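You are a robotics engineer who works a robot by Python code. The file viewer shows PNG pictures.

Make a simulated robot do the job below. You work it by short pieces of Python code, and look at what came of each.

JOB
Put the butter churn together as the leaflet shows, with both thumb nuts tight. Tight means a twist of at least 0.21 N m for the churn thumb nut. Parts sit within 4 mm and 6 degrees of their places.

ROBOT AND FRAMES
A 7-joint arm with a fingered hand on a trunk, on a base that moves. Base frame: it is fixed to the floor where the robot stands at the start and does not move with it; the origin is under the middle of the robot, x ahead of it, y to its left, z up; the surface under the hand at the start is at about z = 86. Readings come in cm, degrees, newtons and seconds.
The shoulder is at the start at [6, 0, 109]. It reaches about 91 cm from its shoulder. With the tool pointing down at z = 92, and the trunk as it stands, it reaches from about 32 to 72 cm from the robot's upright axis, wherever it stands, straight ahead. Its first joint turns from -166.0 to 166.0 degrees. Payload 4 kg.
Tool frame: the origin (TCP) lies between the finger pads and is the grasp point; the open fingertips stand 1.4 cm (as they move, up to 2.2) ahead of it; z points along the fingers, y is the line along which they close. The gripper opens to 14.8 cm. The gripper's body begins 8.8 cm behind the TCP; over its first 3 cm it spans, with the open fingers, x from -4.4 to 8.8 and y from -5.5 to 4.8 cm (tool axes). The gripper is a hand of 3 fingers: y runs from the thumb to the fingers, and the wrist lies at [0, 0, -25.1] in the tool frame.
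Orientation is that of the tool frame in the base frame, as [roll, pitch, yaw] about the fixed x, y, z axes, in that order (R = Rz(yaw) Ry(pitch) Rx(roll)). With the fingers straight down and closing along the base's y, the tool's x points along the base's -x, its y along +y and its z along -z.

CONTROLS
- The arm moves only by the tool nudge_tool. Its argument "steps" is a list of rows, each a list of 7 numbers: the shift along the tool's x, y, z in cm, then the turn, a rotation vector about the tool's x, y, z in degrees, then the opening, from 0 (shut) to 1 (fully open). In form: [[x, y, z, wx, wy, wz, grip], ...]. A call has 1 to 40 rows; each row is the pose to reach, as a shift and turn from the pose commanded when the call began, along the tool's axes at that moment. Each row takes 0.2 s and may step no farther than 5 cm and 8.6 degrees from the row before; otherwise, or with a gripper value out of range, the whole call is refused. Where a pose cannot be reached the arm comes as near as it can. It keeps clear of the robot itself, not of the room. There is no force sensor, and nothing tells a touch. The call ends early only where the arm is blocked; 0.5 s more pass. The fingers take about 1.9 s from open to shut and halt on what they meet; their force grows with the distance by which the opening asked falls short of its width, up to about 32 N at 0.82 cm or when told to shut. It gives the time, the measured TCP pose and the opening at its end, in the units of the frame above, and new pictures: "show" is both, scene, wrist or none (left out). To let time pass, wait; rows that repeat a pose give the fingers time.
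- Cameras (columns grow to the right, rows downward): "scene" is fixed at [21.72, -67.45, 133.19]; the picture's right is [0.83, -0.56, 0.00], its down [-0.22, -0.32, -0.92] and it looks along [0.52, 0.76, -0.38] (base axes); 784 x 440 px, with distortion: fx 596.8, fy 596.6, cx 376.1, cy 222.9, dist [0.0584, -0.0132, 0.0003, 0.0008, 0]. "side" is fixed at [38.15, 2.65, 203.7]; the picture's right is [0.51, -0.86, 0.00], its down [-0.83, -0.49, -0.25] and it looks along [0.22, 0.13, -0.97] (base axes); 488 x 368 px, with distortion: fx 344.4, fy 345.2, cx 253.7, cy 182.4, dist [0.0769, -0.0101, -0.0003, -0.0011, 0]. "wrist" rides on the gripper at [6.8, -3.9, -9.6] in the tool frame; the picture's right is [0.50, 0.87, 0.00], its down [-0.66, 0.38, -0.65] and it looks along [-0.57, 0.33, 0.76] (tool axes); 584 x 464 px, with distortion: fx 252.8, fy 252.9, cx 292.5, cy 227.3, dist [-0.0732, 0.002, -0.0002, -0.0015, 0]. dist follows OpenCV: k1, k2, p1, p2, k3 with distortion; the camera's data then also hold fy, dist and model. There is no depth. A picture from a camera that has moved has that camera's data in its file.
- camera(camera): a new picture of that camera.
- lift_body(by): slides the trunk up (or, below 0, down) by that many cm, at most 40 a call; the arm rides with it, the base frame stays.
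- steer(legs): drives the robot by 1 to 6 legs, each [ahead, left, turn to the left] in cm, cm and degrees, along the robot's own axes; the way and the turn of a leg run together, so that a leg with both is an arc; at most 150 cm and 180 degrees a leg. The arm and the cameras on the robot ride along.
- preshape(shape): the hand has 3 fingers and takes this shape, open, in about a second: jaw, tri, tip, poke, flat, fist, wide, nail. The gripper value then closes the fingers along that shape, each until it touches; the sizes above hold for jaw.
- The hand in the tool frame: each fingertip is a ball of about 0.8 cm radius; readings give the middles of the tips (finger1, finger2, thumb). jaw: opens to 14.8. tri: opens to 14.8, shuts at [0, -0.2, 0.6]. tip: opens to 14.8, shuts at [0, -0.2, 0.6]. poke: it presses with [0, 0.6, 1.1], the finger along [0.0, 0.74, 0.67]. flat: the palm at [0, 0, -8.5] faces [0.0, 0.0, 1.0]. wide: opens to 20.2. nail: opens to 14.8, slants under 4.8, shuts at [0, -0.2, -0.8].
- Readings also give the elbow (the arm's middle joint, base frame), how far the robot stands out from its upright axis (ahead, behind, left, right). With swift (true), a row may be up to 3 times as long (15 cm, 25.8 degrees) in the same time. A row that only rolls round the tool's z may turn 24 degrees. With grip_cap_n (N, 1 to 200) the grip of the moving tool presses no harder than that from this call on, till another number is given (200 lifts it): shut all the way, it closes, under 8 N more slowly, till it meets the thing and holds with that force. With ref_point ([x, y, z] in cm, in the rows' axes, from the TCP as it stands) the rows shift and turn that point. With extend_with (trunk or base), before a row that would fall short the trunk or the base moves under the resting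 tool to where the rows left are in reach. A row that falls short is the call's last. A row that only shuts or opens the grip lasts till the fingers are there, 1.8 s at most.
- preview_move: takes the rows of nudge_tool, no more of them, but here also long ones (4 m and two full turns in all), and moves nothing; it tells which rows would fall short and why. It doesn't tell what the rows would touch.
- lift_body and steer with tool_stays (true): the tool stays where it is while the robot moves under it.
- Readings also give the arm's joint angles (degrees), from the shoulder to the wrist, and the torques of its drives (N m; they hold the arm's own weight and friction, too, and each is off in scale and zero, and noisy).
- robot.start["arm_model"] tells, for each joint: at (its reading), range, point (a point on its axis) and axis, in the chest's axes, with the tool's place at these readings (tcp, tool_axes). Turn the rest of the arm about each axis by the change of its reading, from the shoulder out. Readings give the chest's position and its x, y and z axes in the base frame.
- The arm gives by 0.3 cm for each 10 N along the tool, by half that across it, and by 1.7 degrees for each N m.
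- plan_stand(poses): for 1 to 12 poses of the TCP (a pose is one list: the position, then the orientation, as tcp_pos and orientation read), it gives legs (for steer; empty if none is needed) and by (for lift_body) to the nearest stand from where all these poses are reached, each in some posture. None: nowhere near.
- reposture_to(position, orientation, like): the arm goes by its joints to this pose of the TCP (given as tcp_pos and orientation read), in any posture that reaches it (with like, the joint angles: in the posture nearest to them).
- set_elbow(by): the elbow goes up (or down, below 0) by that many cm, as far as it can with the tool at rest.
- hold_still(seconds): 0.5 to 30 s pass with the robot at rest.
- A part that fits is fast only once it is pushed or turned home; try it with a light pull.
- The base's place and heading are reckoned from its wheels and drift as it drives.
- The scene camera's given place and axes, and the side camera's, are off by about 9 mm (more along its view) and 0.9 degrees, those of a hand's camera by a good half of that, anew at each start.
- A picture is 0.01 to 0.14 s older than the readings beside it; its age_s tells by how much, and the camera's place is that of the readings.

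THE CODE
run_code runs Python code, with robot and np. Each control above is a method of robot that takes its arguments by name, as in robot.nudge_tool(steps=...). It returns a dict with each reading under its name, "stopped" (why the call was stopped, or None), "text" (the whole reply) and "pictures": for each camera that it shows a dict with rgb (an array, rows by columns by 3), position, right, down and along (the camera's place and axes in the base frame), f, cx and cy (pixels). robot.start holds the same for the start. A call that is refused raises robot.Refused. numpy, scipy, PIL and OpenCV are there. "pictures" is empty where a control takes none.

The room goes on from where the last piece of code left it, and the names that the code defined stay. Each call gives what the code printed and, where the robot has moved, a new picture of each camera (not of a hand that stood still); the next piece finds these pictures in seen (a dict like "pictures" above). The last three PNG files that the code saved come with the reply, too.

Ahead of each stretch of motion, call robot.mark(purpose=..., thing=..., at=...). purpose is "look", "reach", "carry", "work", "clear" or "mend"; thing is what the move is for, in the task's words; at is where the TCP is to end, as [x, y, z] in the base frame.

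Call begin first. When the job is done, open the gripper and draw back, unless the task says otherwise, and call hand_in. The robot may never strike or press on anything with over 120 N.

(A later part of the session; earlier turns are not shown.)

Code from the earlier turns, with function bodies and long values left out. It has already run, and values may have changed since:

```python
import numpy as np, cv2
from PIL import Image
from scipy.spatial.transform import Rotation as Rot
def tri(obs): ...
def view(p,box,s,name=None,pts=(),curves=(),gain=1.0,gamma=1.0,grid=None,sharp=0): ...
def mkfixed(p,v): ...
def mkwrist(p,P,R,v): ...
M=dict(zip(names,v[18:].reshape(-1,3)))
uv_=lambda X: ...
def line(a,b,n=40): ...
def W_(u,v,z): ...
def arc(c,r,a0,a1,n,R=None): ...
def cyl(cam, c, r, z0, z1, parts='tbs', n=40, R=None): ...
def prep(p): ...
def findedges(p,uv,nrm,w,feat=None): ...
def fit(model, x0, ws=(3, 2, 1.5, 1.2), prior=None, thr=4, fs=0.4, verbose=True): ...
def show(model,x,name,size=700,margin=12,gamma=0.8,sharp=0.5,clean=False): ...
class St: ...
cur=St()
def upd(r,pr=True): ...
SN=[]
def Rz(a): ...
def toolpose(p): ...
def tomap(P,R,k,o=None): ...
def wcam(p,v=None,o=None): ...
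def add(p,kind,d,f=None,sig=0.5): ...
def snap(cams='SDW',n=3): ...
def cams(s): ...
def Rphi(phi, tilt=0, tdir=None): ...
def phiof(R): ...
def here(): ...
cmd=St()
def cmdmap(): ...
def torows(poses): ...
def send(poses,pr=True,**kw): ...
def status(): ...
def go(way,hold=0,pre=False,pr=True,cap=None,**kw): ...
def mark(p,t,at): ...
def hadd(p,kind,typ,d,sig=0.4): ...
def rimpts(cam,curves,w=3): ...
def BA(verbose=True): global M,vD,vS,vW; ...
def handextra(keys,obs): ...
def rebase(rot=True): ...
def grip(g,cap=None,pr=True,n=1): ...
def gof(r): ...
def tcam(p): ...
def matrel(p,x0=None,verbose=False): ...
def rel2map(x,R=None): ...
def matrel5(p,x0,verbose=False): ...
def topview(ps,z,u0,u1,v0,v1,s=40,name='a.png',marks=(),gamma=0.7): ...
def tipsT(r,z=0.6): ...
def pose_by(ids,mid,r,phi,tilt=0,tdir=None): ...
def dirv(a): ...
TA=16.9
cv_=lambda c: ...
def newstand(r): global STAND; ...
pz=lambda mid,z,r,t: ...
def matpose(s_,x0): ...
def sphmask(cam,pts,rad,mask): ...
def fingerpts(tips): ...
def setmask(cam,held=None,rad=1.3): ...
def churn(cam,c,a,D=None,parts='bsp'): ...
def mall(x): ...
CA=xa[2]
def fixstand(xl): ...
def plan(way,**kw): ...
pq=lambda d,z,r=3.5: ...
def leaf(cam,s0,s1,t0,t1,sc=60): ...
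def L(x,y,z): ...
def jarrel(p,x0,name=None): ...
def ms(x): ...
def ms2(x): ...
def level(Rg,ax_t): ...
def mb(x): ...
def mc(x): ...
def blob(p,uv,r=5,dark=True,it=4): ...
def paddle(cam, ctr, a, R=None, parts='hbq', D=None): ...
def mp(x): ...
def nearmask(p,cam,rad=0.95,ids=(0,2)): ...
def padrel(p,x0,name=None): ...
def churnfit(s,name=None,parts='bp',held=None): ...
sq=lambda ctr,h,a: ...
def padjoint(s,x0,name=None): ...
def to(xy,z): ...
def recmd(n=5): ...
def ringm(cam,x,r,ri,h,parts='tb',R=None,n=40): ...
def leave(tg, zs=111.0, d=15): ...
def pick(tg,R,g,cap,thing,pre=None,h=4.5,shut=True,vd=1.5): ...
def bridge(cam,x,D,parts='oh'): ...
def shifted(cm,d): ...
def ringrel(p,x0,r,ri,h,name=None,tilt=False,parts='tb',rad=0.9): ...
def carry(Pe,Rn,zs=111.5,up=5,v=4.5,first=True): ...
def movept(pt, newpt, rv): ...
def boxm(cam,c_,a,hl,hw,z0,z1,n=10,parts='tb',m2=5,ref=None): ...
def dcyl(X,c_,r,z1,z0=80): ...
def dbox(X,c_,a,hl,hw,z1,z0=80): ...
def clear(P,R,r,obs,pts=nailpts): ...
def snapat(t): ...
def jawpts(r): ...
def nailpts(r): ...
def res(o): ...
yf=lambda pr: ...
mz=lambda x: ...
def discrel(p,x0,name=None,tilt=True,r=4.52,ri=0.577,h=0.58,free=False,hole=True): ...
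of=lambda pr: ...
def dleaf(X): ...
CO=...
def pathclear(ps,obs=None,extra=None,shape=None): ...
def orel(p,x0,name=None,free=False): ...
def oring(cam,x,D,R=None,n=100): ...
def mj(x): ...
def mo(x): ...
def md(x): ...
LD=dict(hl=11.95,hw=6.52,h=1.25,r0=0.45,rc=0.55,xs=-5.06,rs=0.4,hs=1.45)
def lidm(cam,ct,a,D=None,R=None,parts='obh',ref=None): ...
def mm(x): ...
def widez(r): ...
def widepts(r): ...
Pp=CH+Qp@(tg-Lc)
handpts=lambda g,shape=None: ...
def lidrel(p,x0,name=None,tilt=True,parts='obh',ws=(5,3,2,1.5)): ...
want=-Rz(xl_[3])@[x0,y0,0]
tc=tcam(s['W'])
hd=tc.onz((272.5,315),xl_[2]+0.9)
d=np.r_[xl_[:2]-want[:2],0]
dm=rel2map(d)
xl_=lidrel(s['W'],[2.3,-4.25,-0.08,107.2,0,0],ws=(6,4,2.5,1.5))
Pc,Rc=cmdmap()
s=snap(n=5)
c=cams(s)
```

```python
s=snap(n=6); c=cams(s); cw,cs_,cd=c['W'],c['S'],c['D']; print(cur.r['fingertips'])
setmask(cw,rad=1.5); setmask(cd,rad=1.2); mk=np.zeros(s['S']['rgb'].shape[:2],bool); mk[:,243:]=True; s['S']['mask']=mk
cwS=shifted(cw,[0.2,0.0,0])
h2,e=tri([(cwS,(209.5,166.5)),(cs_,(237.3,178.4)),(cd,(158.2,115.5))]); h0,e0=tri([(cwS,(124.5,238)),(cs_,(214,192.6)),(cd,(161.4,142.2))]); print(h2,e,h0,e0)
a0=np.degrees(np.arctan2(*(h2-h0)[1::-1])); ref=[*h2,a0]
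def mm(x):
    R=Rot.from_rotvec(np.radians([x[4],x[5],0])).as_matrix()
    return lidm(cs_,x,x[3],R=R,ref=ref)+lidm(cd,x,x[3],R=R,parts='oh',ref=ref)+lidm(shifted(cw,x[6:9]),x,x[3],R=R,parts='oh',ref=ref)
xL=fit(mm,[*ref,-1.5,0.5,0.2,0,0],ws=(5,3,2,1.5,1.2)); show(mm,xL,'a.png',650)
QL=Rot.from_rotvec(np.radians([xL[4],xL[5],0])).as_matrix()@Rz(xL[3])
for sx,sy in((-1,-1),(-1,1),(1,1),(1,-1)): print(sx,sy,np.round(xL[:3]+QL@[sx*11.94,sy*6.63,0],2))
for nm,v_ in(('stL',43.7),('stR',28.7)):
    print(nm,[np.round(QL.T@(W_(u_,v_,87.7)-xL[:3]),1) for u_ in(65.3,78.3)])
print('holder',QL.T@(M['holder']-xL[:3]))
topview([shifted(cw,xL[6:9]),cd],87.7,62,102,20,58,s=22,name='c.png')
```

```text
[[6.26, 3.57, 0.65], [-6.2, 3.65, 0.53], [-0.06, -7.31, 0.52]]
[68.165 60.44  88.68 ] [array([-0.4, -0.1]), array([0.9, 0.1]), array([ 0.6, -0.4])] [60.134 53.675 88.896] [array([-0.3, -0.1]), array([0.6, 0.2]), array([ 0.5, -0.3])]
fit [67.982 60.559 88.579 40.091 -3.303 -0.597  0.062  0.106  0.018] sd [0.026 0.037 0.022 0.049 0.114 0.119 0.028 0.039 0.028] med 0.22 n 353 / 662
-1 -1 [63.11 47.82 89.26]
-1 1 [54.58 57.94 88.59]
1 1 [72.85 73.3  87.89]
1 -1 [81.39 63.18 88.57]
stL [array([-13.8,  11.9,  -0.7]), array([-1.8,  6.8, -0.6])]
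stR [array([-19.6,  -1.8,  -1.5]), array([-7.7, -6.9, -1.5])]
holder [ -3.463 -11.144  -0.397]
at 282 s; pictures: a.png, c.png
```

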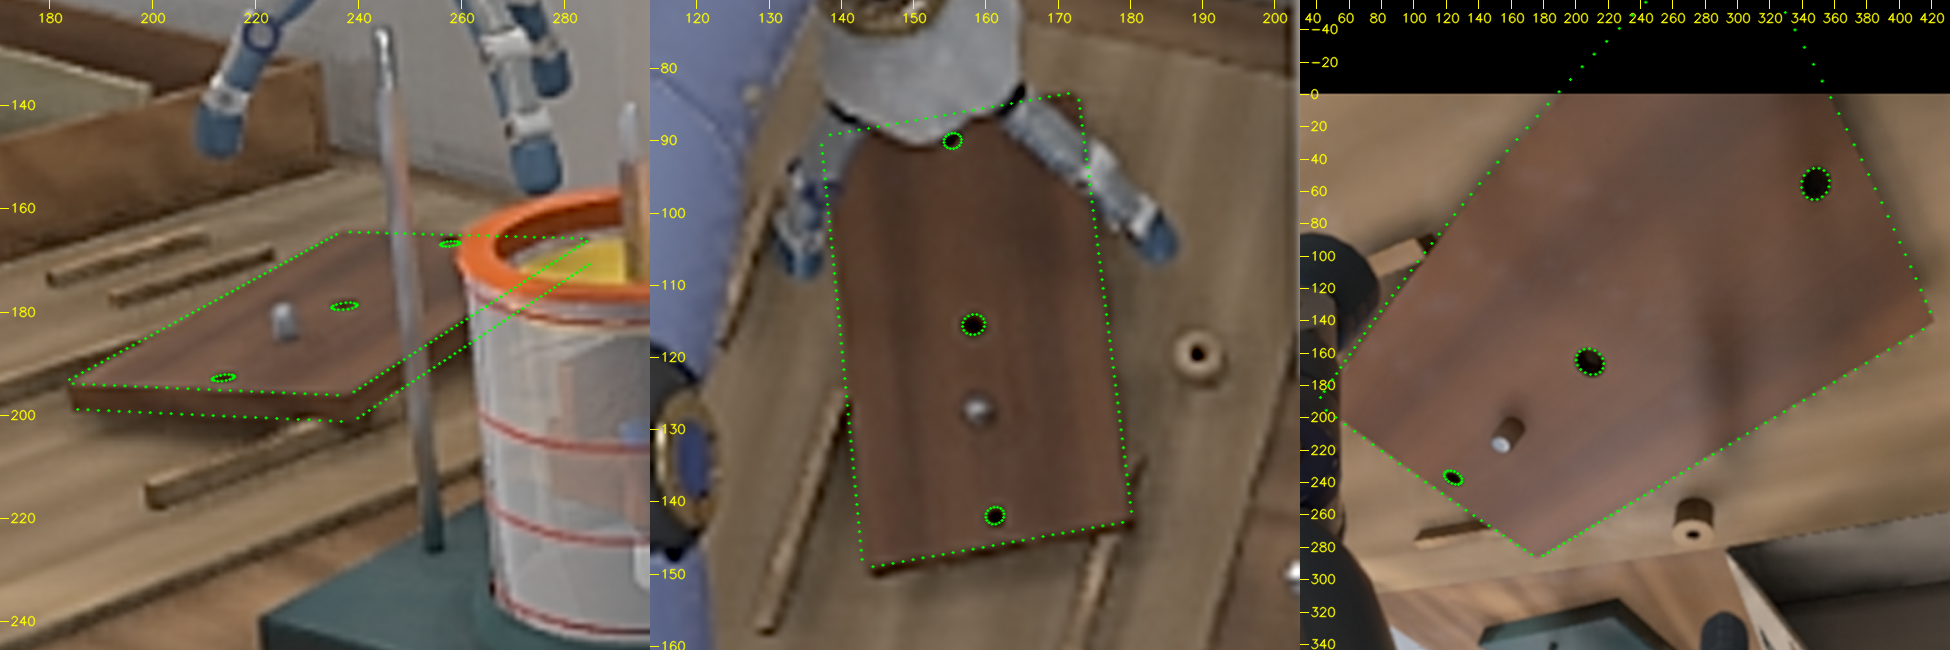

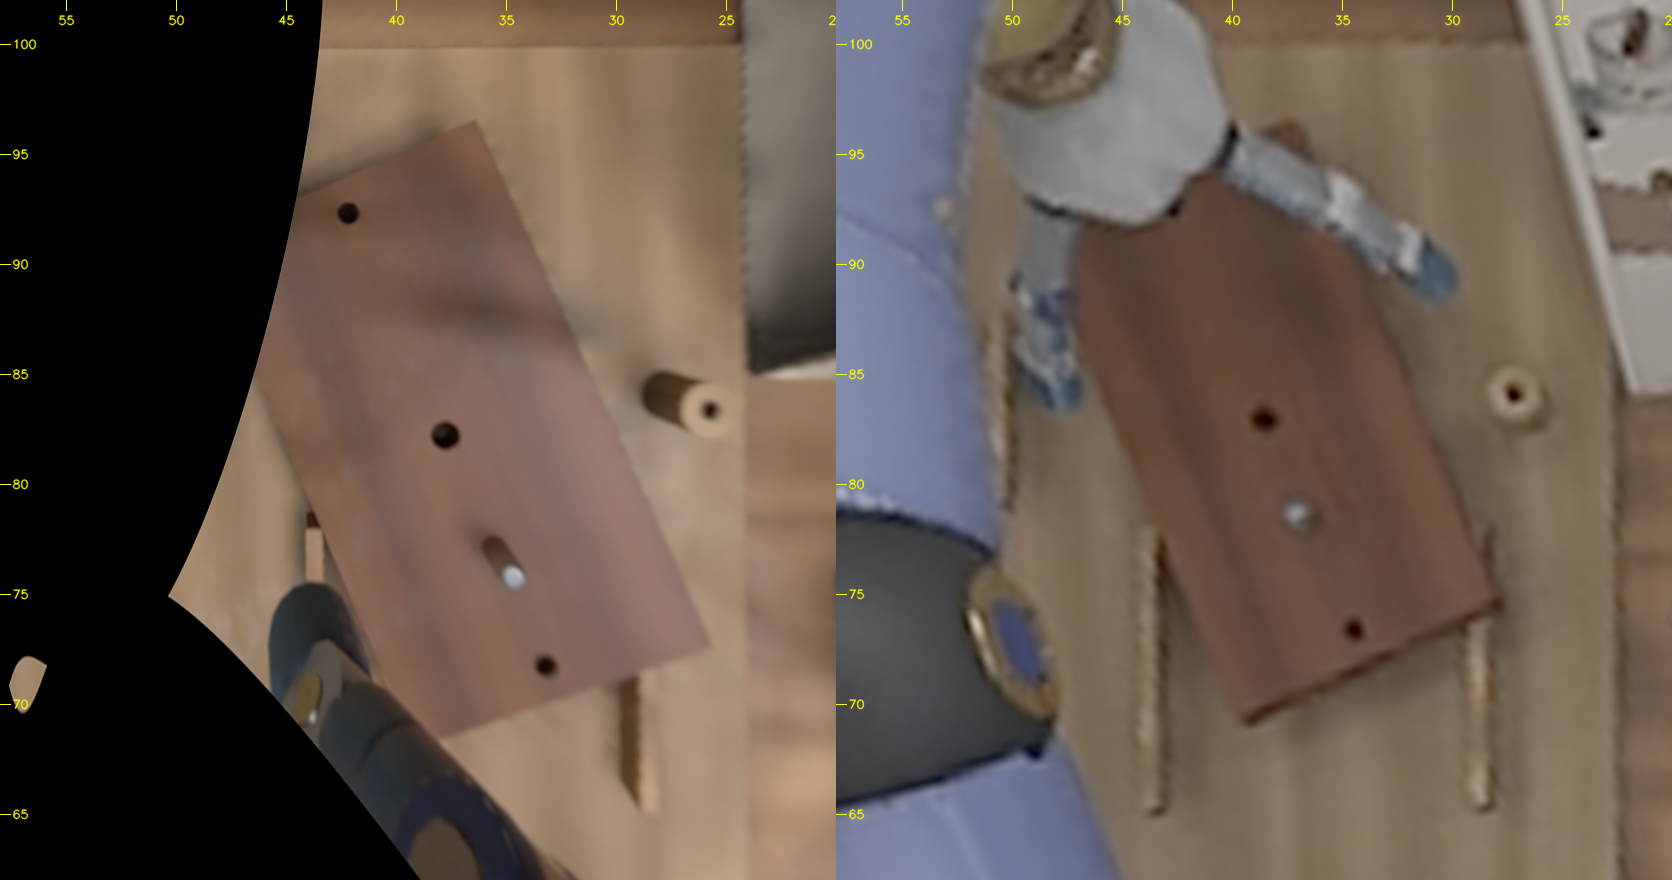

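```python
def widez(r): return float(np.interp(r,[5,8,8.56,9.6,10.9],[1.15,0.54,0.3,-0.32,-1.18]))
off=np.array([0.06,0.1,0.02])
Lc=xL[:3]-off
LO={'holder':lambda X:dcyl(X,M['holder']-off,1.2,88.9),'stL':lambda X:dbox(X,W_(71.8,43.7,0)-off,TA,6.6,0.42,88.02),'stR':lambda X:dbox(X,W_(71.8,28.7,0)-off,TA,6.6,0.42,88.02),'stY':lambda X:dbox(X,W_(83,50.5,0)-off,TA,5.2,0.42,87.7),'leaf':dleaf,'board':lambda X:X[:,2]-86.8}
RhL=Rot.from_rotvec(np.radians([0.6,0,0])).as_matrix()@Rphi(210)   # hand in the lid's frame: thumb along +y
for x1 in (2.2,2.5,2.8):
    PhL=np.array([x1,-2.5,-0.95]); tg=Lc+QL@PhL; Rg=QL@RhL
    for r_ in (10.9,10.4,10,9.6): print(x1,r_,clear(tg,Rg,r_,LO,widepts),np.round((PhL+tipsT(r_,widez(r_))@RhL.T).ravel(),2))
PhL=np.array([2.5,-2.5,-0.95]); tg=Lc+QL@PhL
Qp=Rz(CA+180); Pp=L(0,0,102.9)+Qp@PhL; print(Pp,clear(Pp,Qp@RhL,9.6,CO,widepts))
mark('mend','lid',tg)
go([dict(P=tg+[0,0,3.2],R=Rg,g=1.0)],v=2.5,acc=0.9)
s=snap(n=5); c=cams(s); print(here()[0]); cw,cs_=c['W'],c['S']
def lid0(P,R):
    T_=Rphi(0)@R.T; Q=T_@QL; rv=np.degrees(np.cross([0,0,1],Q[:,2])); return [*(T_@(Lc-P)),np.degrees(np.arctan2(Q[1,0],Q[0,0])),rv[0],rv[1]]
g0=lid0(*here()); print(np.round(g0,2)); xl_=lidrel(s['W'],g0,'a.png',parts='oh')
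```

```text
2.2 10.9 {'holder': 2.81, 'stL': 3.05, 'stR': 0.64, 'stY': 2.49, 'leaf': 7.53, 'board': 0.71} [11.64 -7.96  0.17 -7.24 -7.96  0.17  2.2   8.39  0.34]
2.2 10.4 {'holder': 2.65, 'stL': 2.91, 'stR': 0.52, 'stY': 2.91, 'leaf': 7.5, 'board': 0.4} [11.21 -7.71 -0.16 -6.81 -7.71 -0.16  2.2   7.89  0.01]
2.2 10 {'holder': 2.57, 'stL': 2.86, 'stR': 0.54, 'stY': 3.28, 'leaf': 7.52, 'board': 0.15} [10.86 -7.51 -0.42 -6.46 -7.51 -0.42  2.2   7.49 -0.26]
2.2 9.6 {'holder': 2.54, 'stL': 2.85, 'stR': 0.66, 'stY': 3.65, 'leaf': 7.55, 'board': -0.09} [10.51 -7.3  -0.68 -6.11 -7.3  -0.68  2.2   7.1  -0.53]
2.5 10.9 {'holder': 2.61, 'stL': 3.34, 'stR': 0.77, 'stY': 2.38, 'leaf': 7.43, 'board': 0.7} [11.94 -7.96  0.17 -6.94 -7.96  0.17  2.5   8.39  0.34]
2.5 10.4 {'holder': 2.46, 'stL': 3.21, 'stR': 0.72, 'stY': 2.8, 'leaf': 7.42, 'board': 0.39} [11.51 -7.71 -0.16 -6.51 -7.71 -0.16  2.5   7.89  0.01]
2.5 10 {'holder': 2.4, 'stL': 3.16, 'stR': 0.79, 'stY': 3.16, 'leaf': 7.45, 'board': 0.15} [11.16 -7.51 -0.42 -6.16 -7.51 -0.42  2.5   7.49 -0.26]
2.5 9.6 {'holder': 2.39, 'stL': 3.15, 'stR': 0.92, 'stY': 3.53, 'leaf': 7.5, 'board': -0.1} [10.81 -7.3  -0.68 -5.81 -7.3  -0.68  2.5   7.1  -0.53]
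2.8 10.9 {'holder': 2.41, 'stL': 3.63, 'stR': 0.94, 'stY': 2.26, 'leaf': 7.34, 'board': 0.7} [12.24 -7.96  0.17 -6.64 -7.96  0.17  2.8   8.39  0.34]
2.8 10.4 {'holder': 2.29, 'stL': 3.5, 'stR': 0.95, 'stY': 2.68, 'leaf': 7.35, 'board': 0.38} [11.81 -7.71 -0.16 -6.21 -7.71 -0.16  2.8   7.89  0.01]
2.8 10 {'holder': 2.25, 'stL': 3.46, 'stR': 1.04, 'stY': 3.04, 'leaf': 7.39, 'board': 0.14} [11.46 -7.51 -0.42 -5.86 -7.51 -0.42  2.8   7.49 -0.26]
2.8 9.6 {'holder': 2.24, 'stL': 3.45, 'stR': 1.2, 'stY': 3.42, 'leaf': 7.45, 'board': -0.11} [11.11 -7.3  -0.68 -5.51 -7.3  -0.68  2.8   7.1  -0.53]
[ 66.387  27.443 101.95 ] {'postL': 4.67, 'postR': 7.32, 'shaft': 2.73, 'jar': 0.57, 'leaf': 13.07, 'wall': 25.76}
t 283.3 map [71.66 60.27 90.92] phi -110.1 meas-cmd [0.21 0.17 0.06] [-0.32 -0.23 -0.12] w 20.18 g 1.000 
  q [-20.6, 54.1, -11.5, 71.1, 7.7, 56.8, 75.9] tq [0.19, -18.0, -0.83, -6.13, -0.06, 0.01, -0.05] chest z 114.4 
  tips [[9.52, 5.49, -1.16], [-9.56, 5.51, -1.14], [-0.08, -10.93, -1.31]]
[71.58  60.238 90.885]
[  0.93  -3.57  -2.28 150.13   0.15  -0.05]
fit [  1.119  -3.655  -2.496 150.191   0.696  -0.212] sd [0.017 0.012 0.007 0.051 0.108 0.071] med 0.22 n 135 / 196
at 283 s; pictures: scene, wrist, side, a.png
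```

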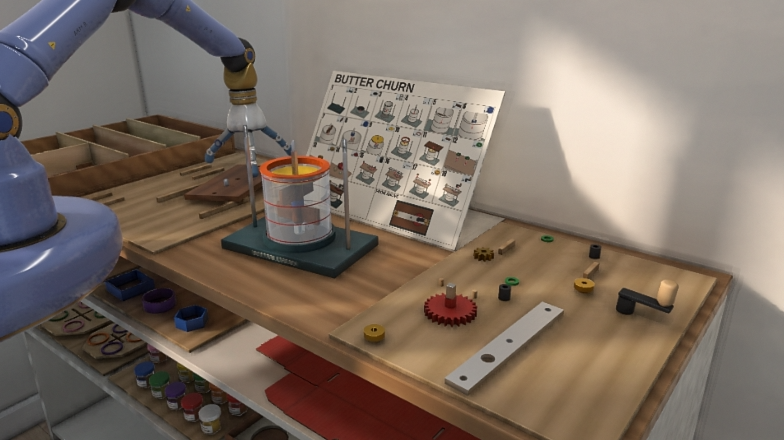

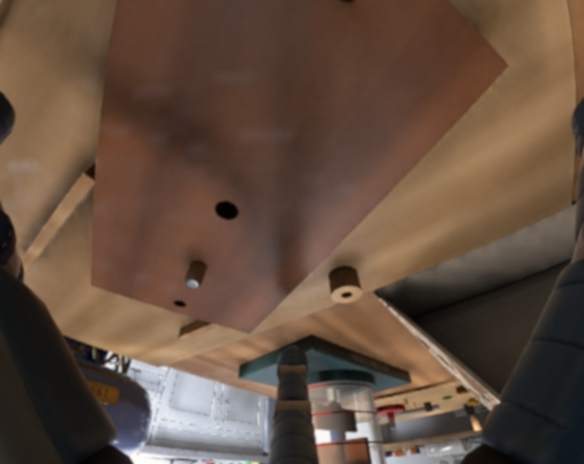

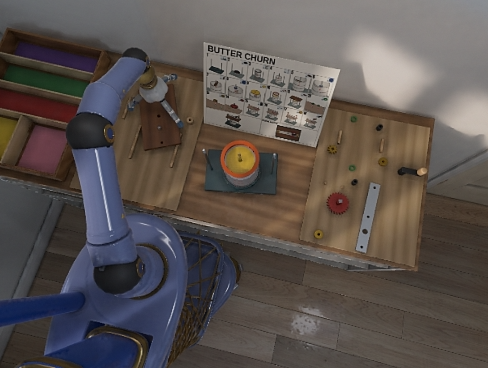

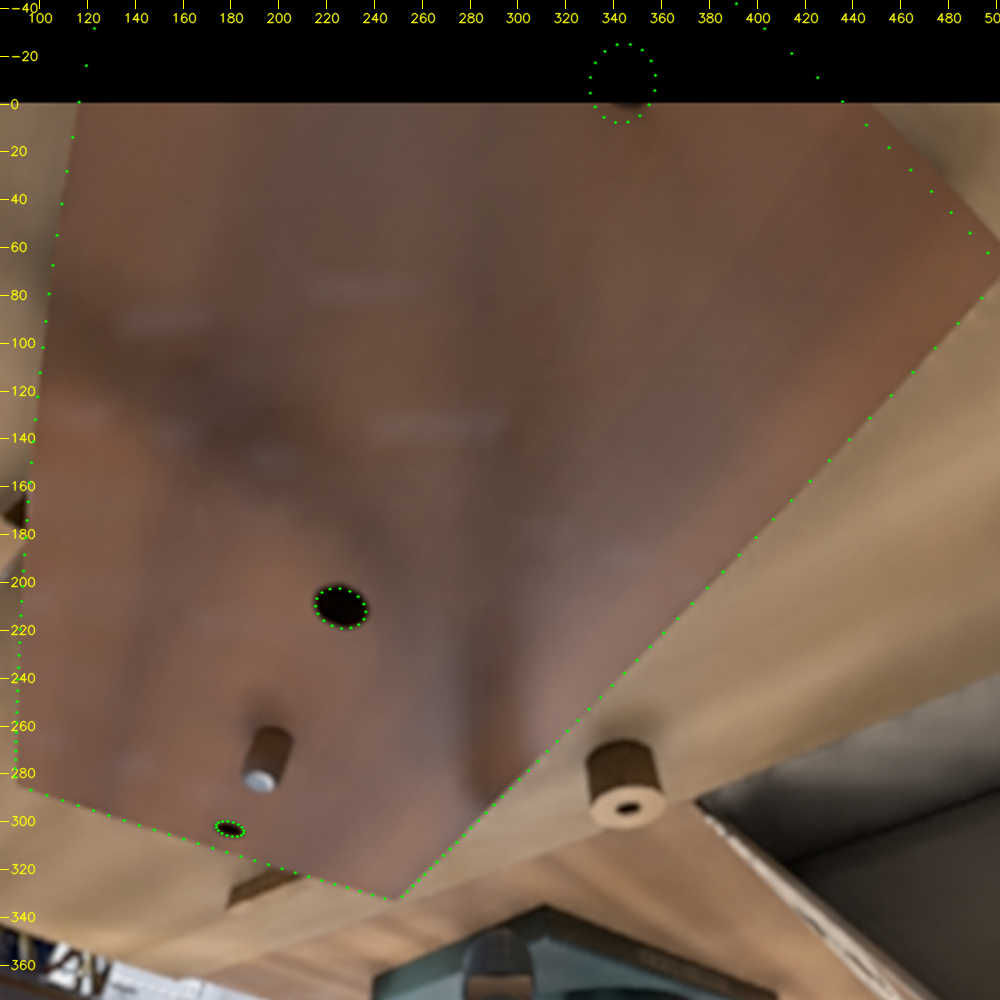

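```python
pA=snapat(271.8)['W']; pB=[o_ for o_ in SN if abs(o_['W']['clock']-281.2)<1.2][-1]['W']; pC=s['W']
xA=lidrel(pA,[2.6,-3.92,-3.33,103.9,0,0],parts='oh'); gB=lid0(*tomap(pB['P2'],pB['R2'],6)); xB_=lidrel(pB,gB,parts='oh')
def mm(x):
    D=dict(LD,hl=x[0],hw=x[1],r0=x[2],rc=x[3]); o=[]
    for i,p in enumerate((pA,pB,pC)):
        y=x[4+6*i:10+6*i]; o+=lidm(tcam(p),y,y[3],D,R=Rot.from_rotvec(np.radians([y[4],y[5],0])).as_matrix(),parts='oh')
    return o
x=fit(mm,[11.94,6.55,0.45,0.58,*xA,*xB_,*g0],ws=(9,6,4,2.5,1.5),thr=2.5); show(mm,x,'a.png',660,margin=0)
```

```text
fit [  2.592  -3.919  -3.327 103.938  -0.396   0.496] sd [0.005 0.011 0.009 0.041 0.059 0.097] med 0.21 n 166 / 196
fit [  0.607  -5.568  -6.697 126.901  -0.036  -2.443] sd [0.01  0.008 0.017 0.053 0.133 0.191] med 0.24 n 129 / 196
fit [ 11.891   6.52    0.44    0.578   2.49   -3.956  -3.242 104.      0.02   -0.08    0.62   -5.564  -6.699 127.023   0.944  -3.562   0.931  -3.57
  -2.319 150.259   0.799  -0.069] sd [0.01  0.007 0.005 0.005 0.008 0.008 0.011 0.035 0.051 0.098 0.009 0.008 0.016 0.05  0.126 0.151 0.01  0.009 0.011 0.039 0.085 0.067] med 0.18 n 454 / 588
at 283 s; pictures: a.png
```

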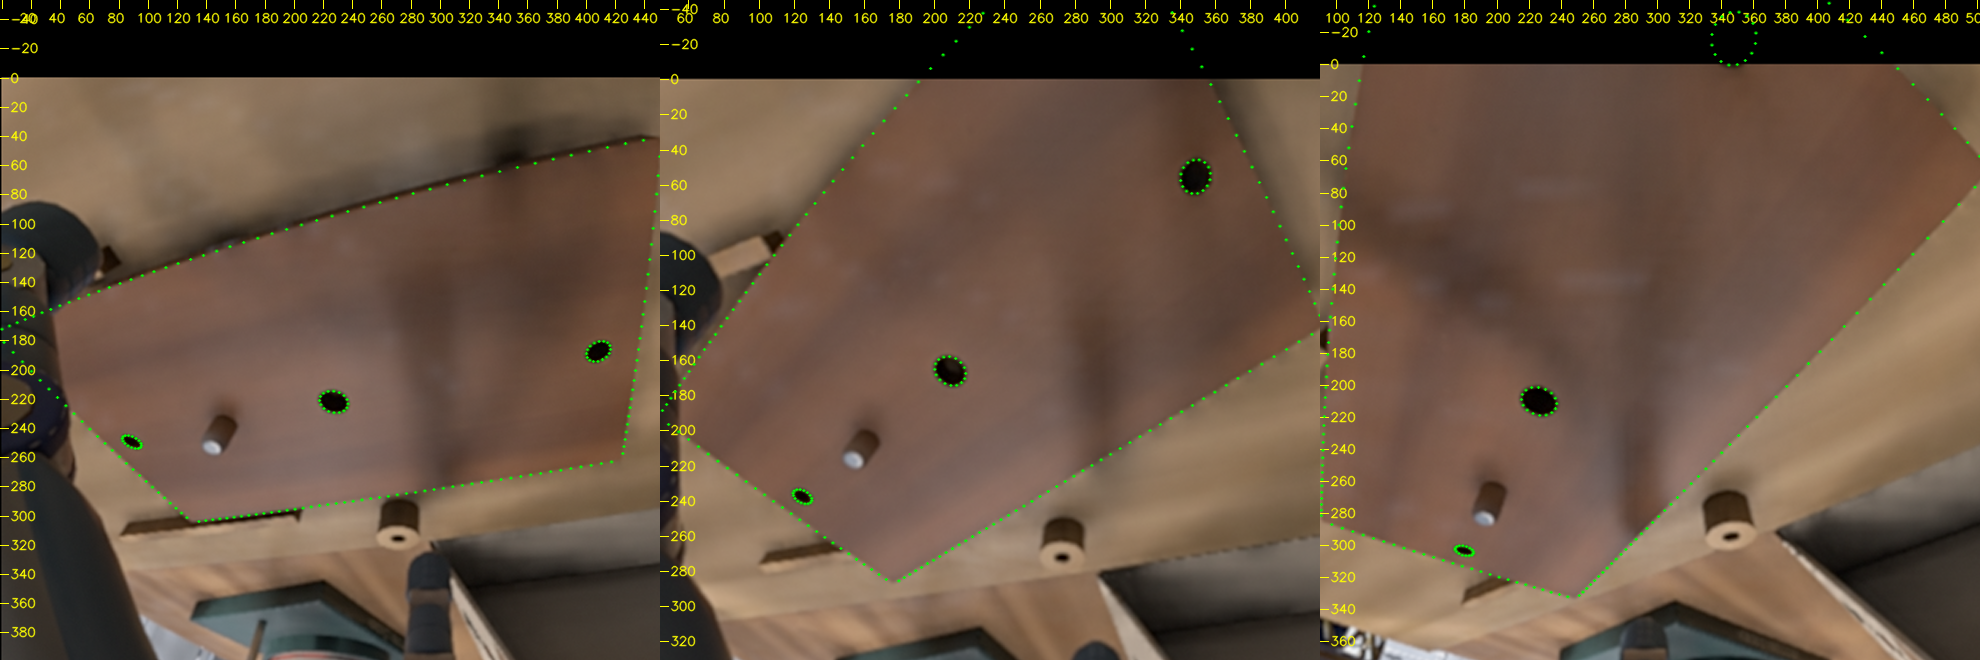

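```python
LD.update(hl=11.89,hw=6.52,r0=0.44,rc=0.578,h=1.2); xl_=x[16:22].copy()
def lidpose(x,P,R):
    T_=R@Rphi(0).T; return P+T_@np.array(x[:3]), T_@Rot.from_rotvec(np.radians([x[4],x[5],0])).as_matrix()@Rz(x[3])
Pc,Rc=cmdmap(); Lc,QL=lidpose(xl_,Pc,Rc)
tg=Lc+QL@[2.4,-2.46,-0.83]; Rg=QL@RhL; print(tg-Pc,np.degrees(Rot.from_matrix(Rg@Rc.T).as_rotvec()))
gw=lambda r:(r-0.8)/10.1
go([dict(P=tg+QL[:,2]*1.5,R=Rg,b=0.5),dict(P=tg)],v=1.2,acc=0.6)
grip(gw(9.1),cap=20)
s=snap(n=4); c=cams(s); print(here()[0]); cw,cs_=c['W'],c['S']
xl_=lidrel(s['W'],[*(-Rz(150)@[2.4,-2.46,-0.83]),150,0.5,0],'a.png',parts='oh',ws=(8,5,3,2,1.5))
view(s['S'],(170,120,330,225),7,'b.png',gamma=0.8,sharp=0.8,grid=10)
```

```text
[-0.23  -0.139 -3.101] [ 0.119 -0.326  0.278]
t 284.6 map [71.4  59.94 87.87] phi -110.0 meas-cmd [ 0.18 -0.02  0.11] [ 0.04 -0.15 -0.31] w 20.18 g 1.000 
  q [-20.2, 56.5, -11.1, 72.6, 8.2, 52.6, 75.4] tq [-0.69, -19.03, -1.09, -5.93, 0.0, -0.07, -0.06] chest z 114.4 
  tips [[9.52, 5.49, -1.16], [-9.56, 5.51, -1.14], [-0.08, -10.93, -1.31]]
t 285.9 map [71.48 59.88 87.89] phi -110.0 meas-cmd [ 0.26 -0.08  0.13] [-0.05 -0.36 -0.3 ] w 15.53 g 0.822 
  q [-20.2, 56.3, -11.0, 72.8, 8.2, 52.4, 75.3] tq [-0.47, -16.41, -0.01, -4.28, 0.23, 0.06, -0.06] chest z 114.4 
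  tips [[6.52, 4.53, 0.54], [-6.75, 4.6, 0.18], [0.02, -9.82, -0.36]]
[71.399 59.908 87.977]
fit [  0.787  -3.416   0.709 150.151  -0.246  -0.717] sd [0.008 0.011 0.004 0.059 0.086 0.056] med 0.2 n 108 / 196
at 286 s; pictures: scene, wrist, side, a.png, b.png
```

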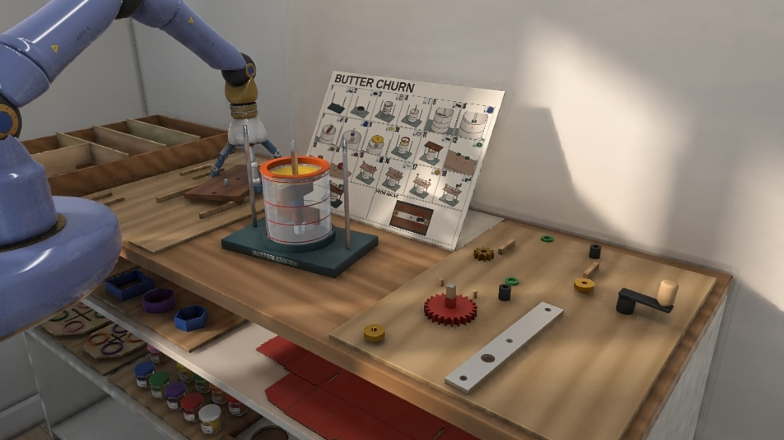

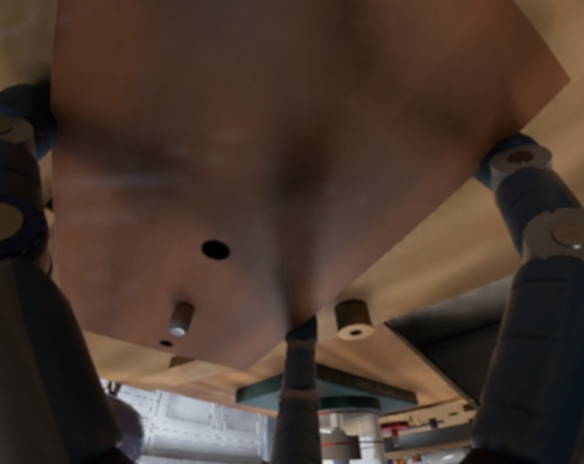

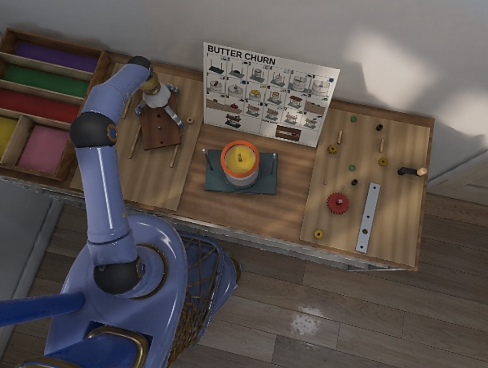

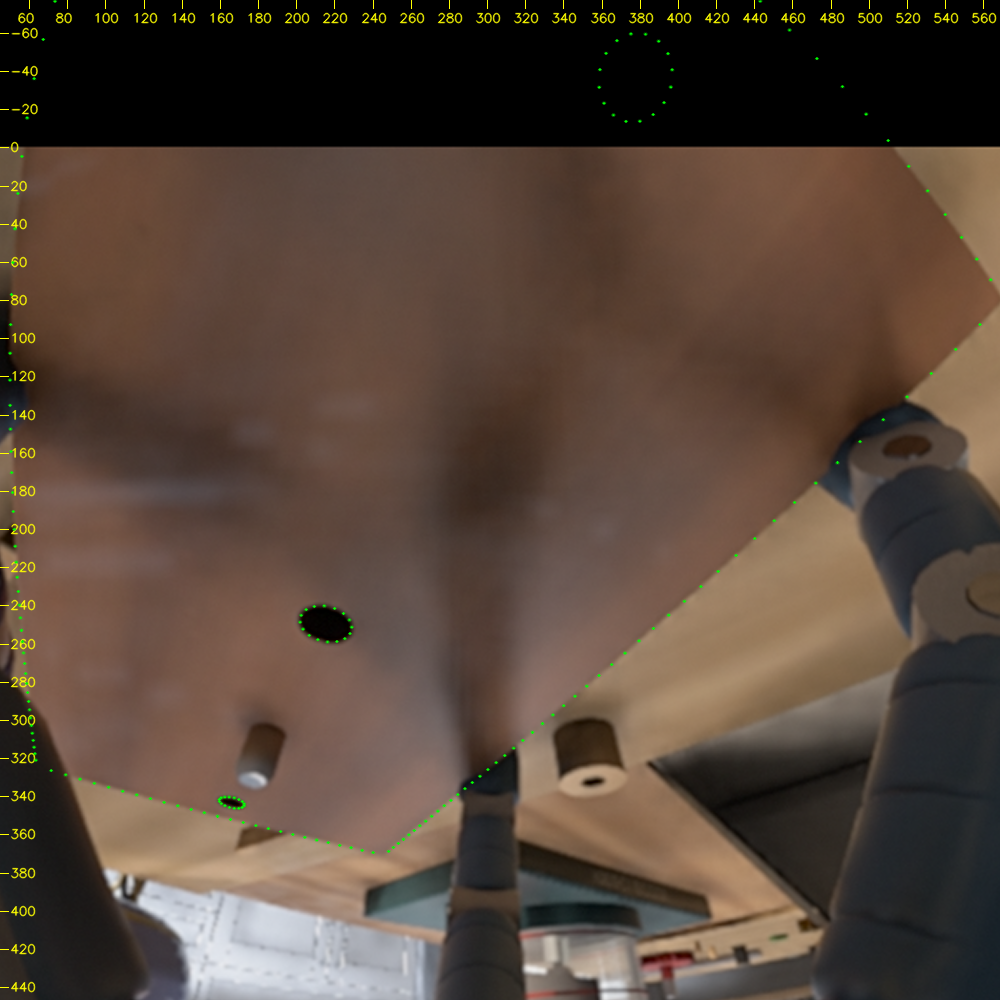

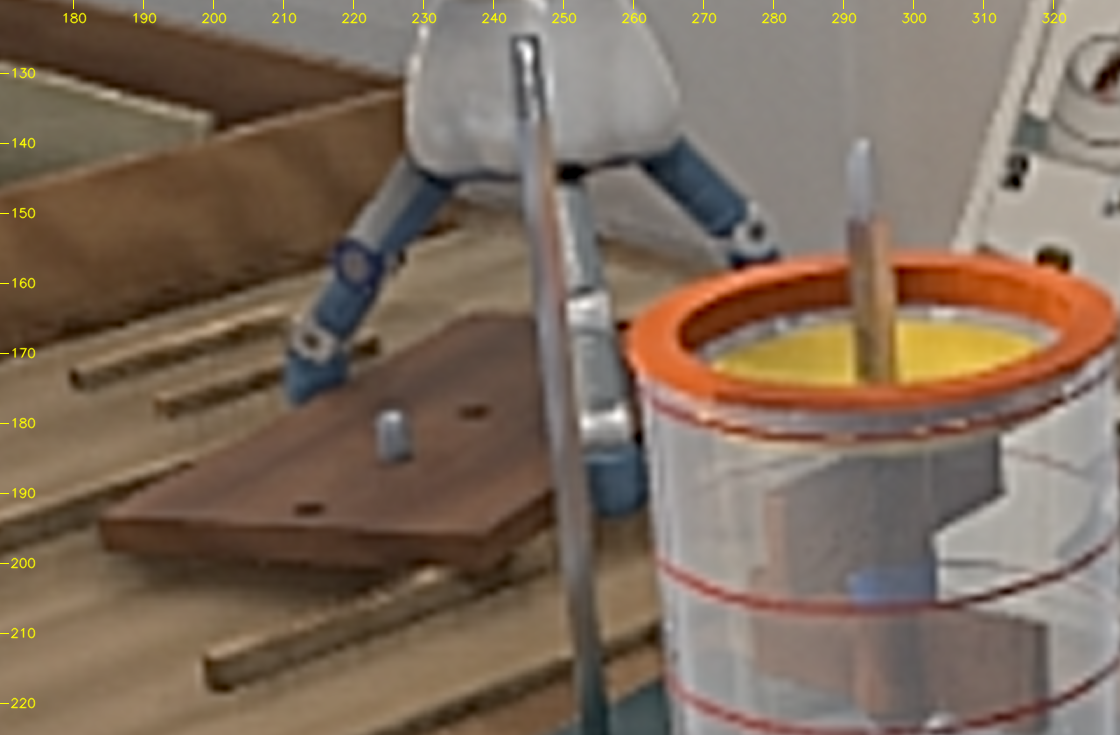

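```python
Pc,Rc=cmdmap(); mark('carry','lid',Pp)
send([(Pc+[0,0,z],Rc,cmd.g) for z in (0.15,0.3,0.45,0.6,0.75)])
s=snap('W',n=3); xl2=lidrel(s['W'],xl_,'a.png',parts='oh',ws=(8,5,3,2,1.5))
```

```text
t 287.4 map [71.41 59.92 88.45] phi -110.1 meas-cmd [ 0.19 -0.04 -0.06] [-0.18 -0.21 -0.4 ] w 16.74 g 0.822 
  q [-20.5, 55.7, -11.2, 72.9, 8.0, 52.9, 75.5] tq [-0.81, -20.02, -0.85, -6.61, 0.16, 0.04, 0.0] chest z 114.39 
  tips [[7.25, 4.45, 0.34], [-7.54, 4.71, 0.11], [0.01, -9.66, -0.28]]
fit [  0.541  -3.314   0.545 149.408   0.043  -0.407] sd [0.01  0.009 0.008 0.07  0.098 0.086] med 0.17 n 74 / 196
at 287 s; pictures: scene, wrist, side, a.png
```

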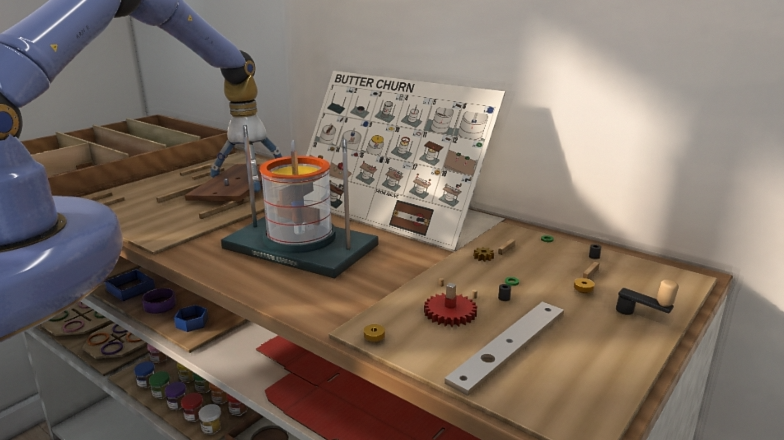

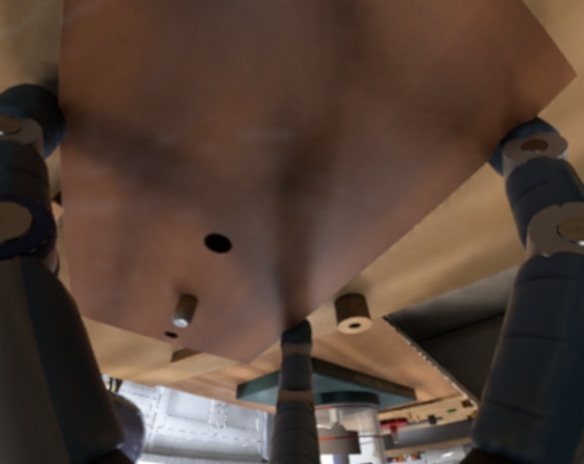

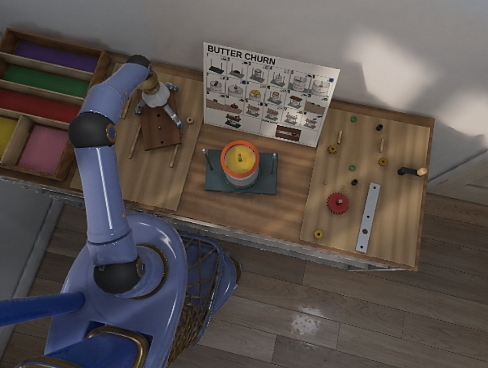

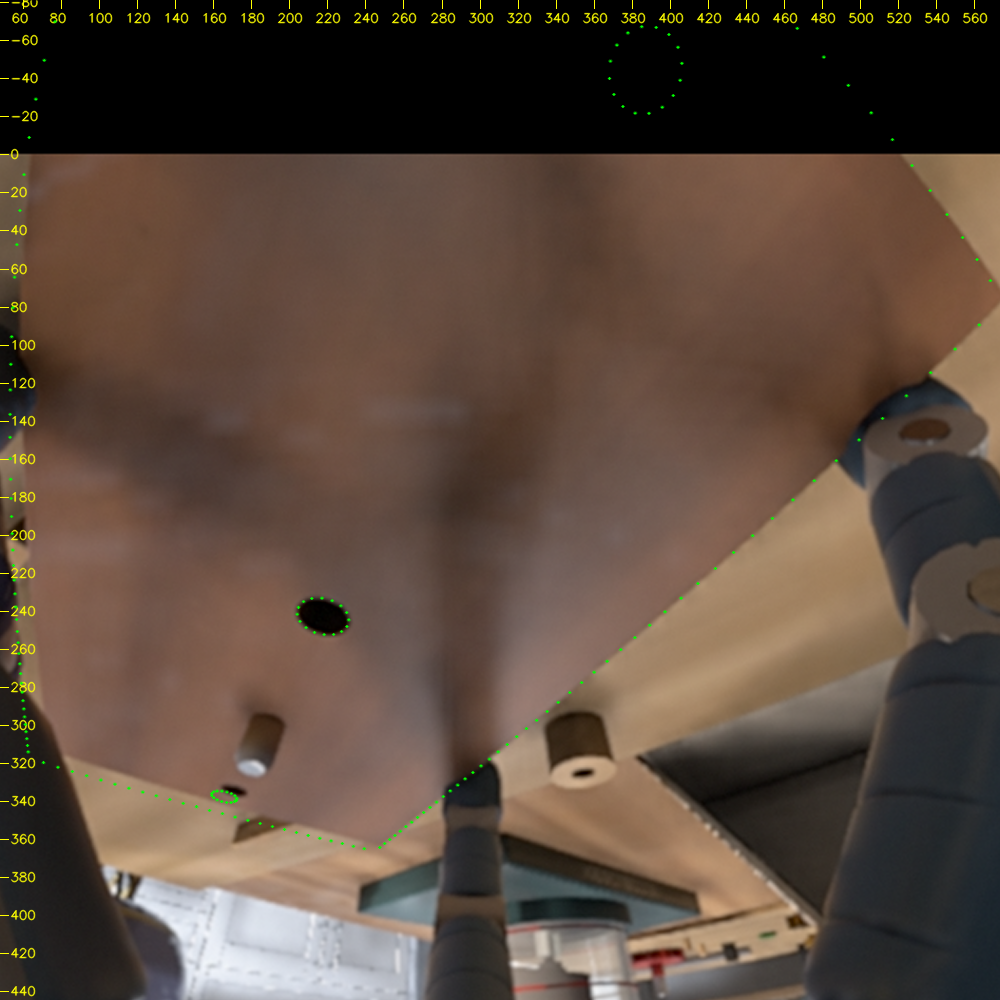

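```python
def lidbest(p,x0,name=None):
    best=None
    for dx in ([0,0,0,0,0,0],[0,0,-0.3,0,2,0],[0,0,-0.3,0,-2,0],[0,0,-0.3,0,0,2],[0,0,-0.3,0,0,-2],[0.2,0,-0.3,0,2,-2]):
        import io,contextlib
        with contextlib.redirect_stdout(io.StringIO()): x=lidrel(p,np.array(x0)+dx,parts='oh',ws=(12,8,5,3,2,1.5))
        sc=sum(e[2].sum() for e in fit.E)
        if best is None or sc>best[0]: best=(sc,x)
    return lidrel(p,best[1],name,parts='oh',ws=(2,1.5))
def ballsonlid(x,tips):
    ct,Q=lidpose(x,np.zeros(3),Rphi(0)); return np.round((np.array(tips)@Rphi(0).T-ct)@Q,2)
xl2=lidbest(s['W'],xl2,'a.png'); print(ballsonlid(xl2,s['W']['tips'])); print(ballsonlid(xl_,SN[-2]['W']['tips']))
ct,Q=lidpose(xl2,*here())
for sx,sy in((-1,-1),(-1,1),(1,1),(1,-1)): print(sx,sy,np.round(ct+Q@[sx*11.89,sy*6.52,0],2))
```

```text
fit [  0.711  -3.381   0.376 150.653   1.861  -0.058] sd [0.008 0.009 0.005 0.048 0.077 0.057] med 0.2 n 115 / 196
[[ 9.46 -7.11 -1.06]
 [-5.32 -7.21 -0.61]
 [ 2.4   7.06  0.07]]
[[ 8.91 -7.12 -1.15]
 [-4.37 -7.15 -0.96]
 [ 2.43  7.25 -0.3 ]]
-1 -1 [63.16 47.79 89.35]
-1 1 [54.68 57.64 88.36]
1 1 [72.7  73.15 88.19]
1 -1 [81.18 63.3  89.18]
at 287 s; pictures: a.png
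```

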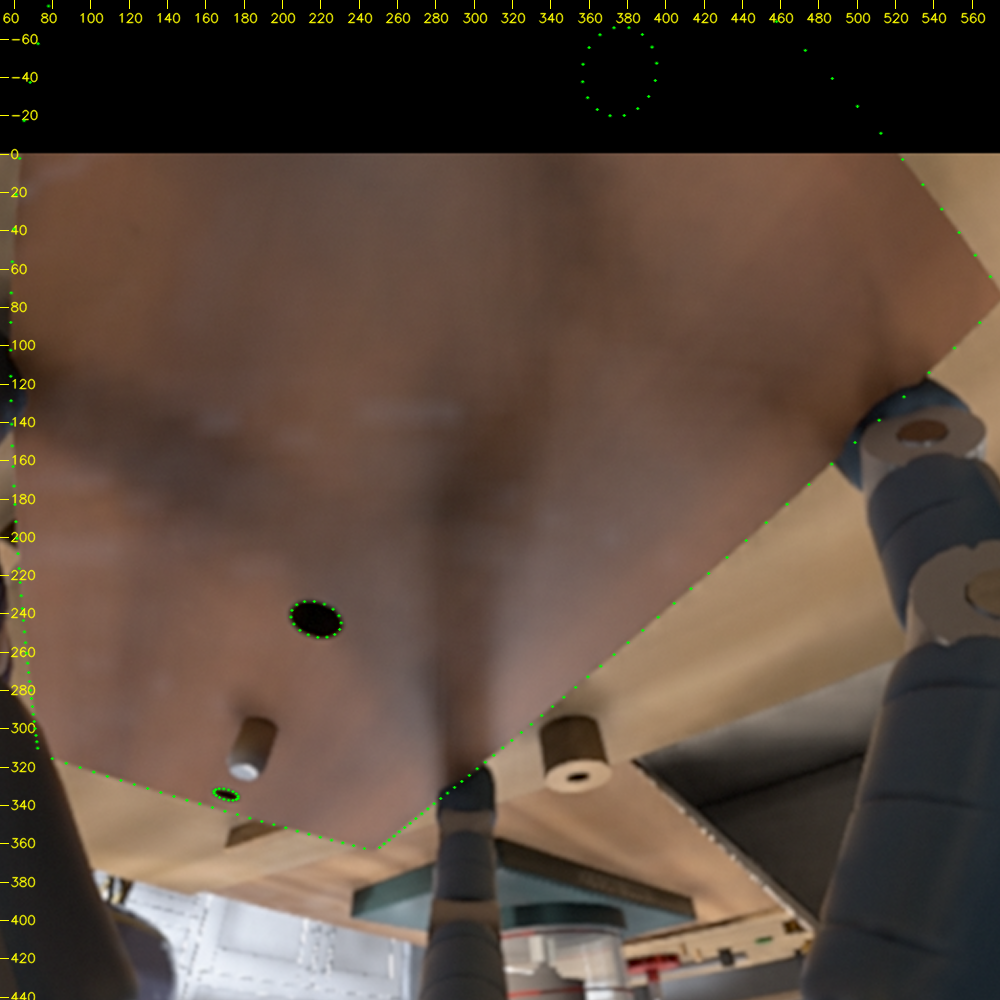

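```python
Pc,Rc=cmdmap(); mark('mend','lid',Pc-[0,0,0.8])
send([(Pc+[0,0,-0.3],Rc,cmd.g),(Pc+[0,0,-0.55],Rc,0.88),(Pc+[0,0,-0.7],Rc,0.93),(Pc+[0,0,-0.85],Rc,0.93),(Pc+[0,0,-0.95],Rc,0.93)])
s=snap('W',n=3); xl2=lidbest(s['W'],[0.85,-3.45,0.9,150.2,0,0],'a.png'); print(ballsonlid(xl2,s['W']['tips']))
P,R=here(); ct,Q=lidpose(xl2,P,R); print('balls z',(P+s['W']['tips']@R.T)[:,2])
for sx,sy in((-1,-1),(-1,1),(1,1),(1,-1)): print(sx,sy,np.round(ct+Q@[sx*11.89,sy*6.52,0],2))
```

```text
t 288.9 map [71.39 60.04 87.69] phi -110.0 meas-cmd [0.17 0.08 0.13] [-0.09 -0.   -0.31] w 18.9 g 0.930 
  q [-20.3, 56.7, -11.1, 72.7, 8.3, 52.2, 75.4] tq [-0.6, -18.48, -1.07, -6.17, -0.02, -0.09, 0.01] chest z 114.39 
  tips [[8.85, 5.06, -0.69], [-9.02, 5.21, -0.8], [0.02, -10.33, -0.94]]
fit [  0.717  -3.294   1.06  150.65    0.596  -0.549] sd [0.007 0.01  0.004 0.056 0.08  0.054] med 0.21 n 116 / 196
[[11.03 -7.67 -0.44]
 [-6.84 -7.62 -0.39]
 [ 2.38  7.81 -0.  ]]
balls z [88.319 88.795 88.078]
-1 -1 [63.3  47.82 89.24]
-1 1 [54.8  57.68 88.5 ]
1 1 [72.82 73.19 87.93]
1 -1 [81.33 63.33 88.67]
at 289 s; pictures: scene, wrist, side, a.png
```

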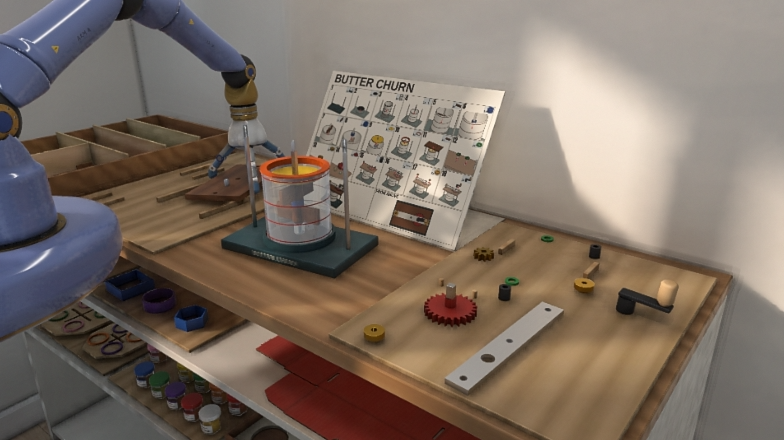

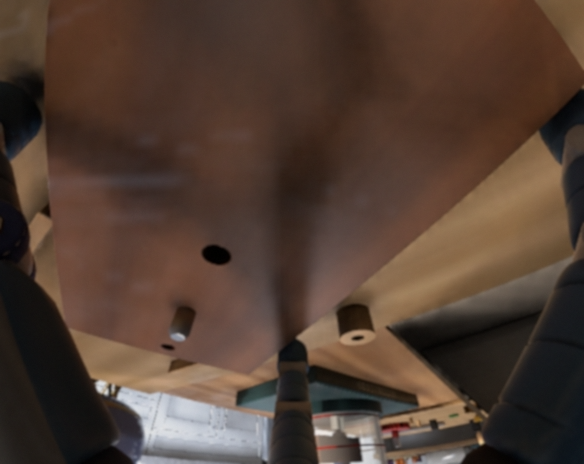

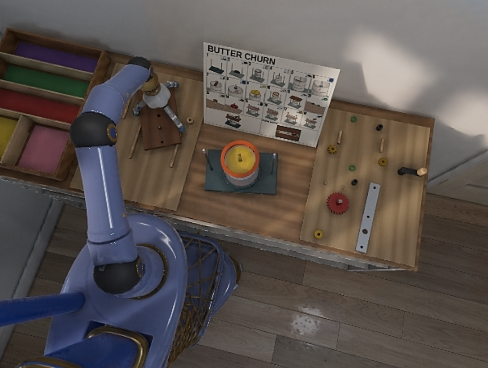

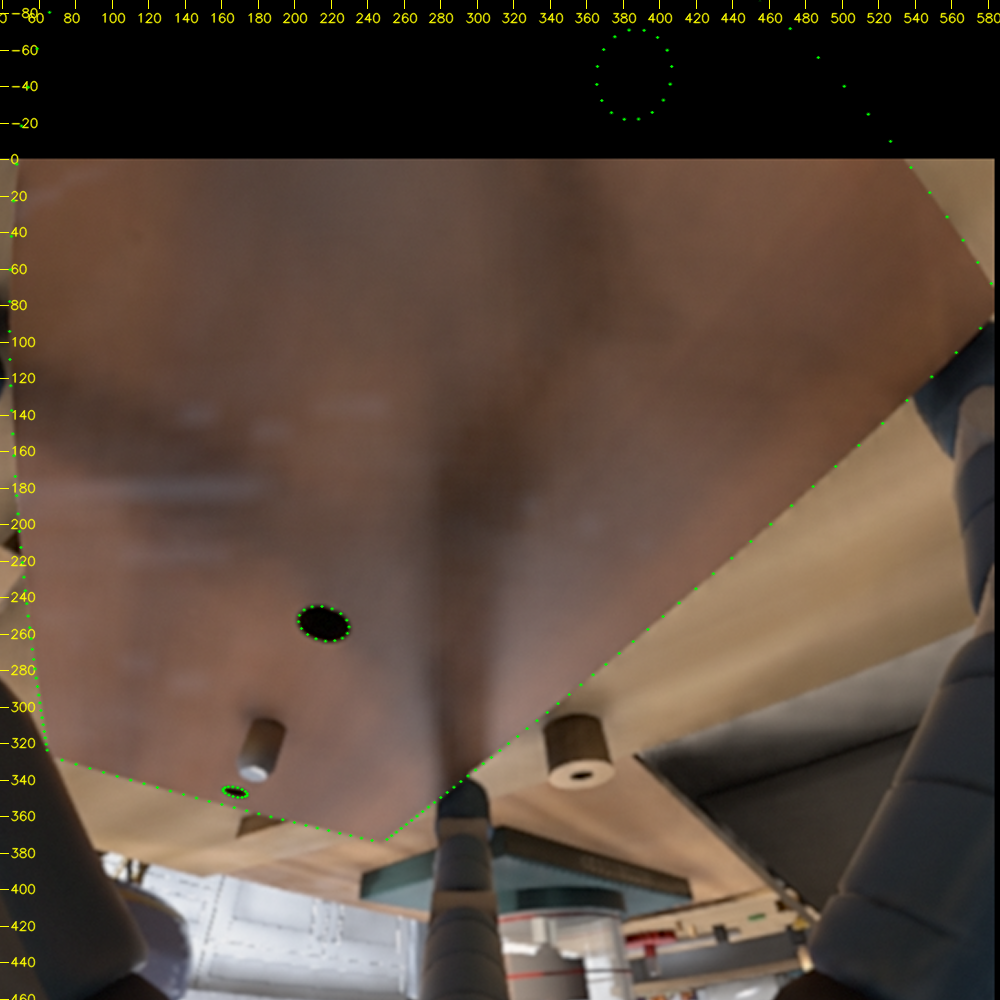

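```python
import inspect
s=snap(); status()
Image.fromarray(cv2.resize(s['W']['rgb'],None,fx=1.8,fy=1.8,interpolation=cv2.INTER_CUBIC)).save('w.png')
Image.fromarray(cv2.resize(s['S']['rgb'],None,fx=1.6,fy=1.6,interpolation=cv2.INTER_CUBIC)).save('s.png')
Image.fromarray(cv2.resize(s['D']['rgb'],None,fx=2.4,fy=2.4,interpolation=cv2.INTER_CUBIC)).save('d.png')
print(here()[0],cmdmap()[0])
```

```text
t 288.9 map [71.39 60.04 87.69] phi -110.0 meas-cmd [0.17 0.08 0.13] [-0.09 -0.   -0.31] w 18.9 g 0.930 
  q [-20.3, 56.7, -11.1, 72.7, 8.3, 52.2, 75.4] tq [-0.6, -18.48, -1.07, -6.17, -0.02, -0.09, 0.01] chest z 114.39 
  tips [[8.85, 5.06, -0.69], [-9.02, 5.21, -0.8], [0.02, -10.33, -0.94]]
[71.417 60.01  87.588] [71.224 59.964 87.564]
at 289 s; pictures: w.png, s.png, d.png
```

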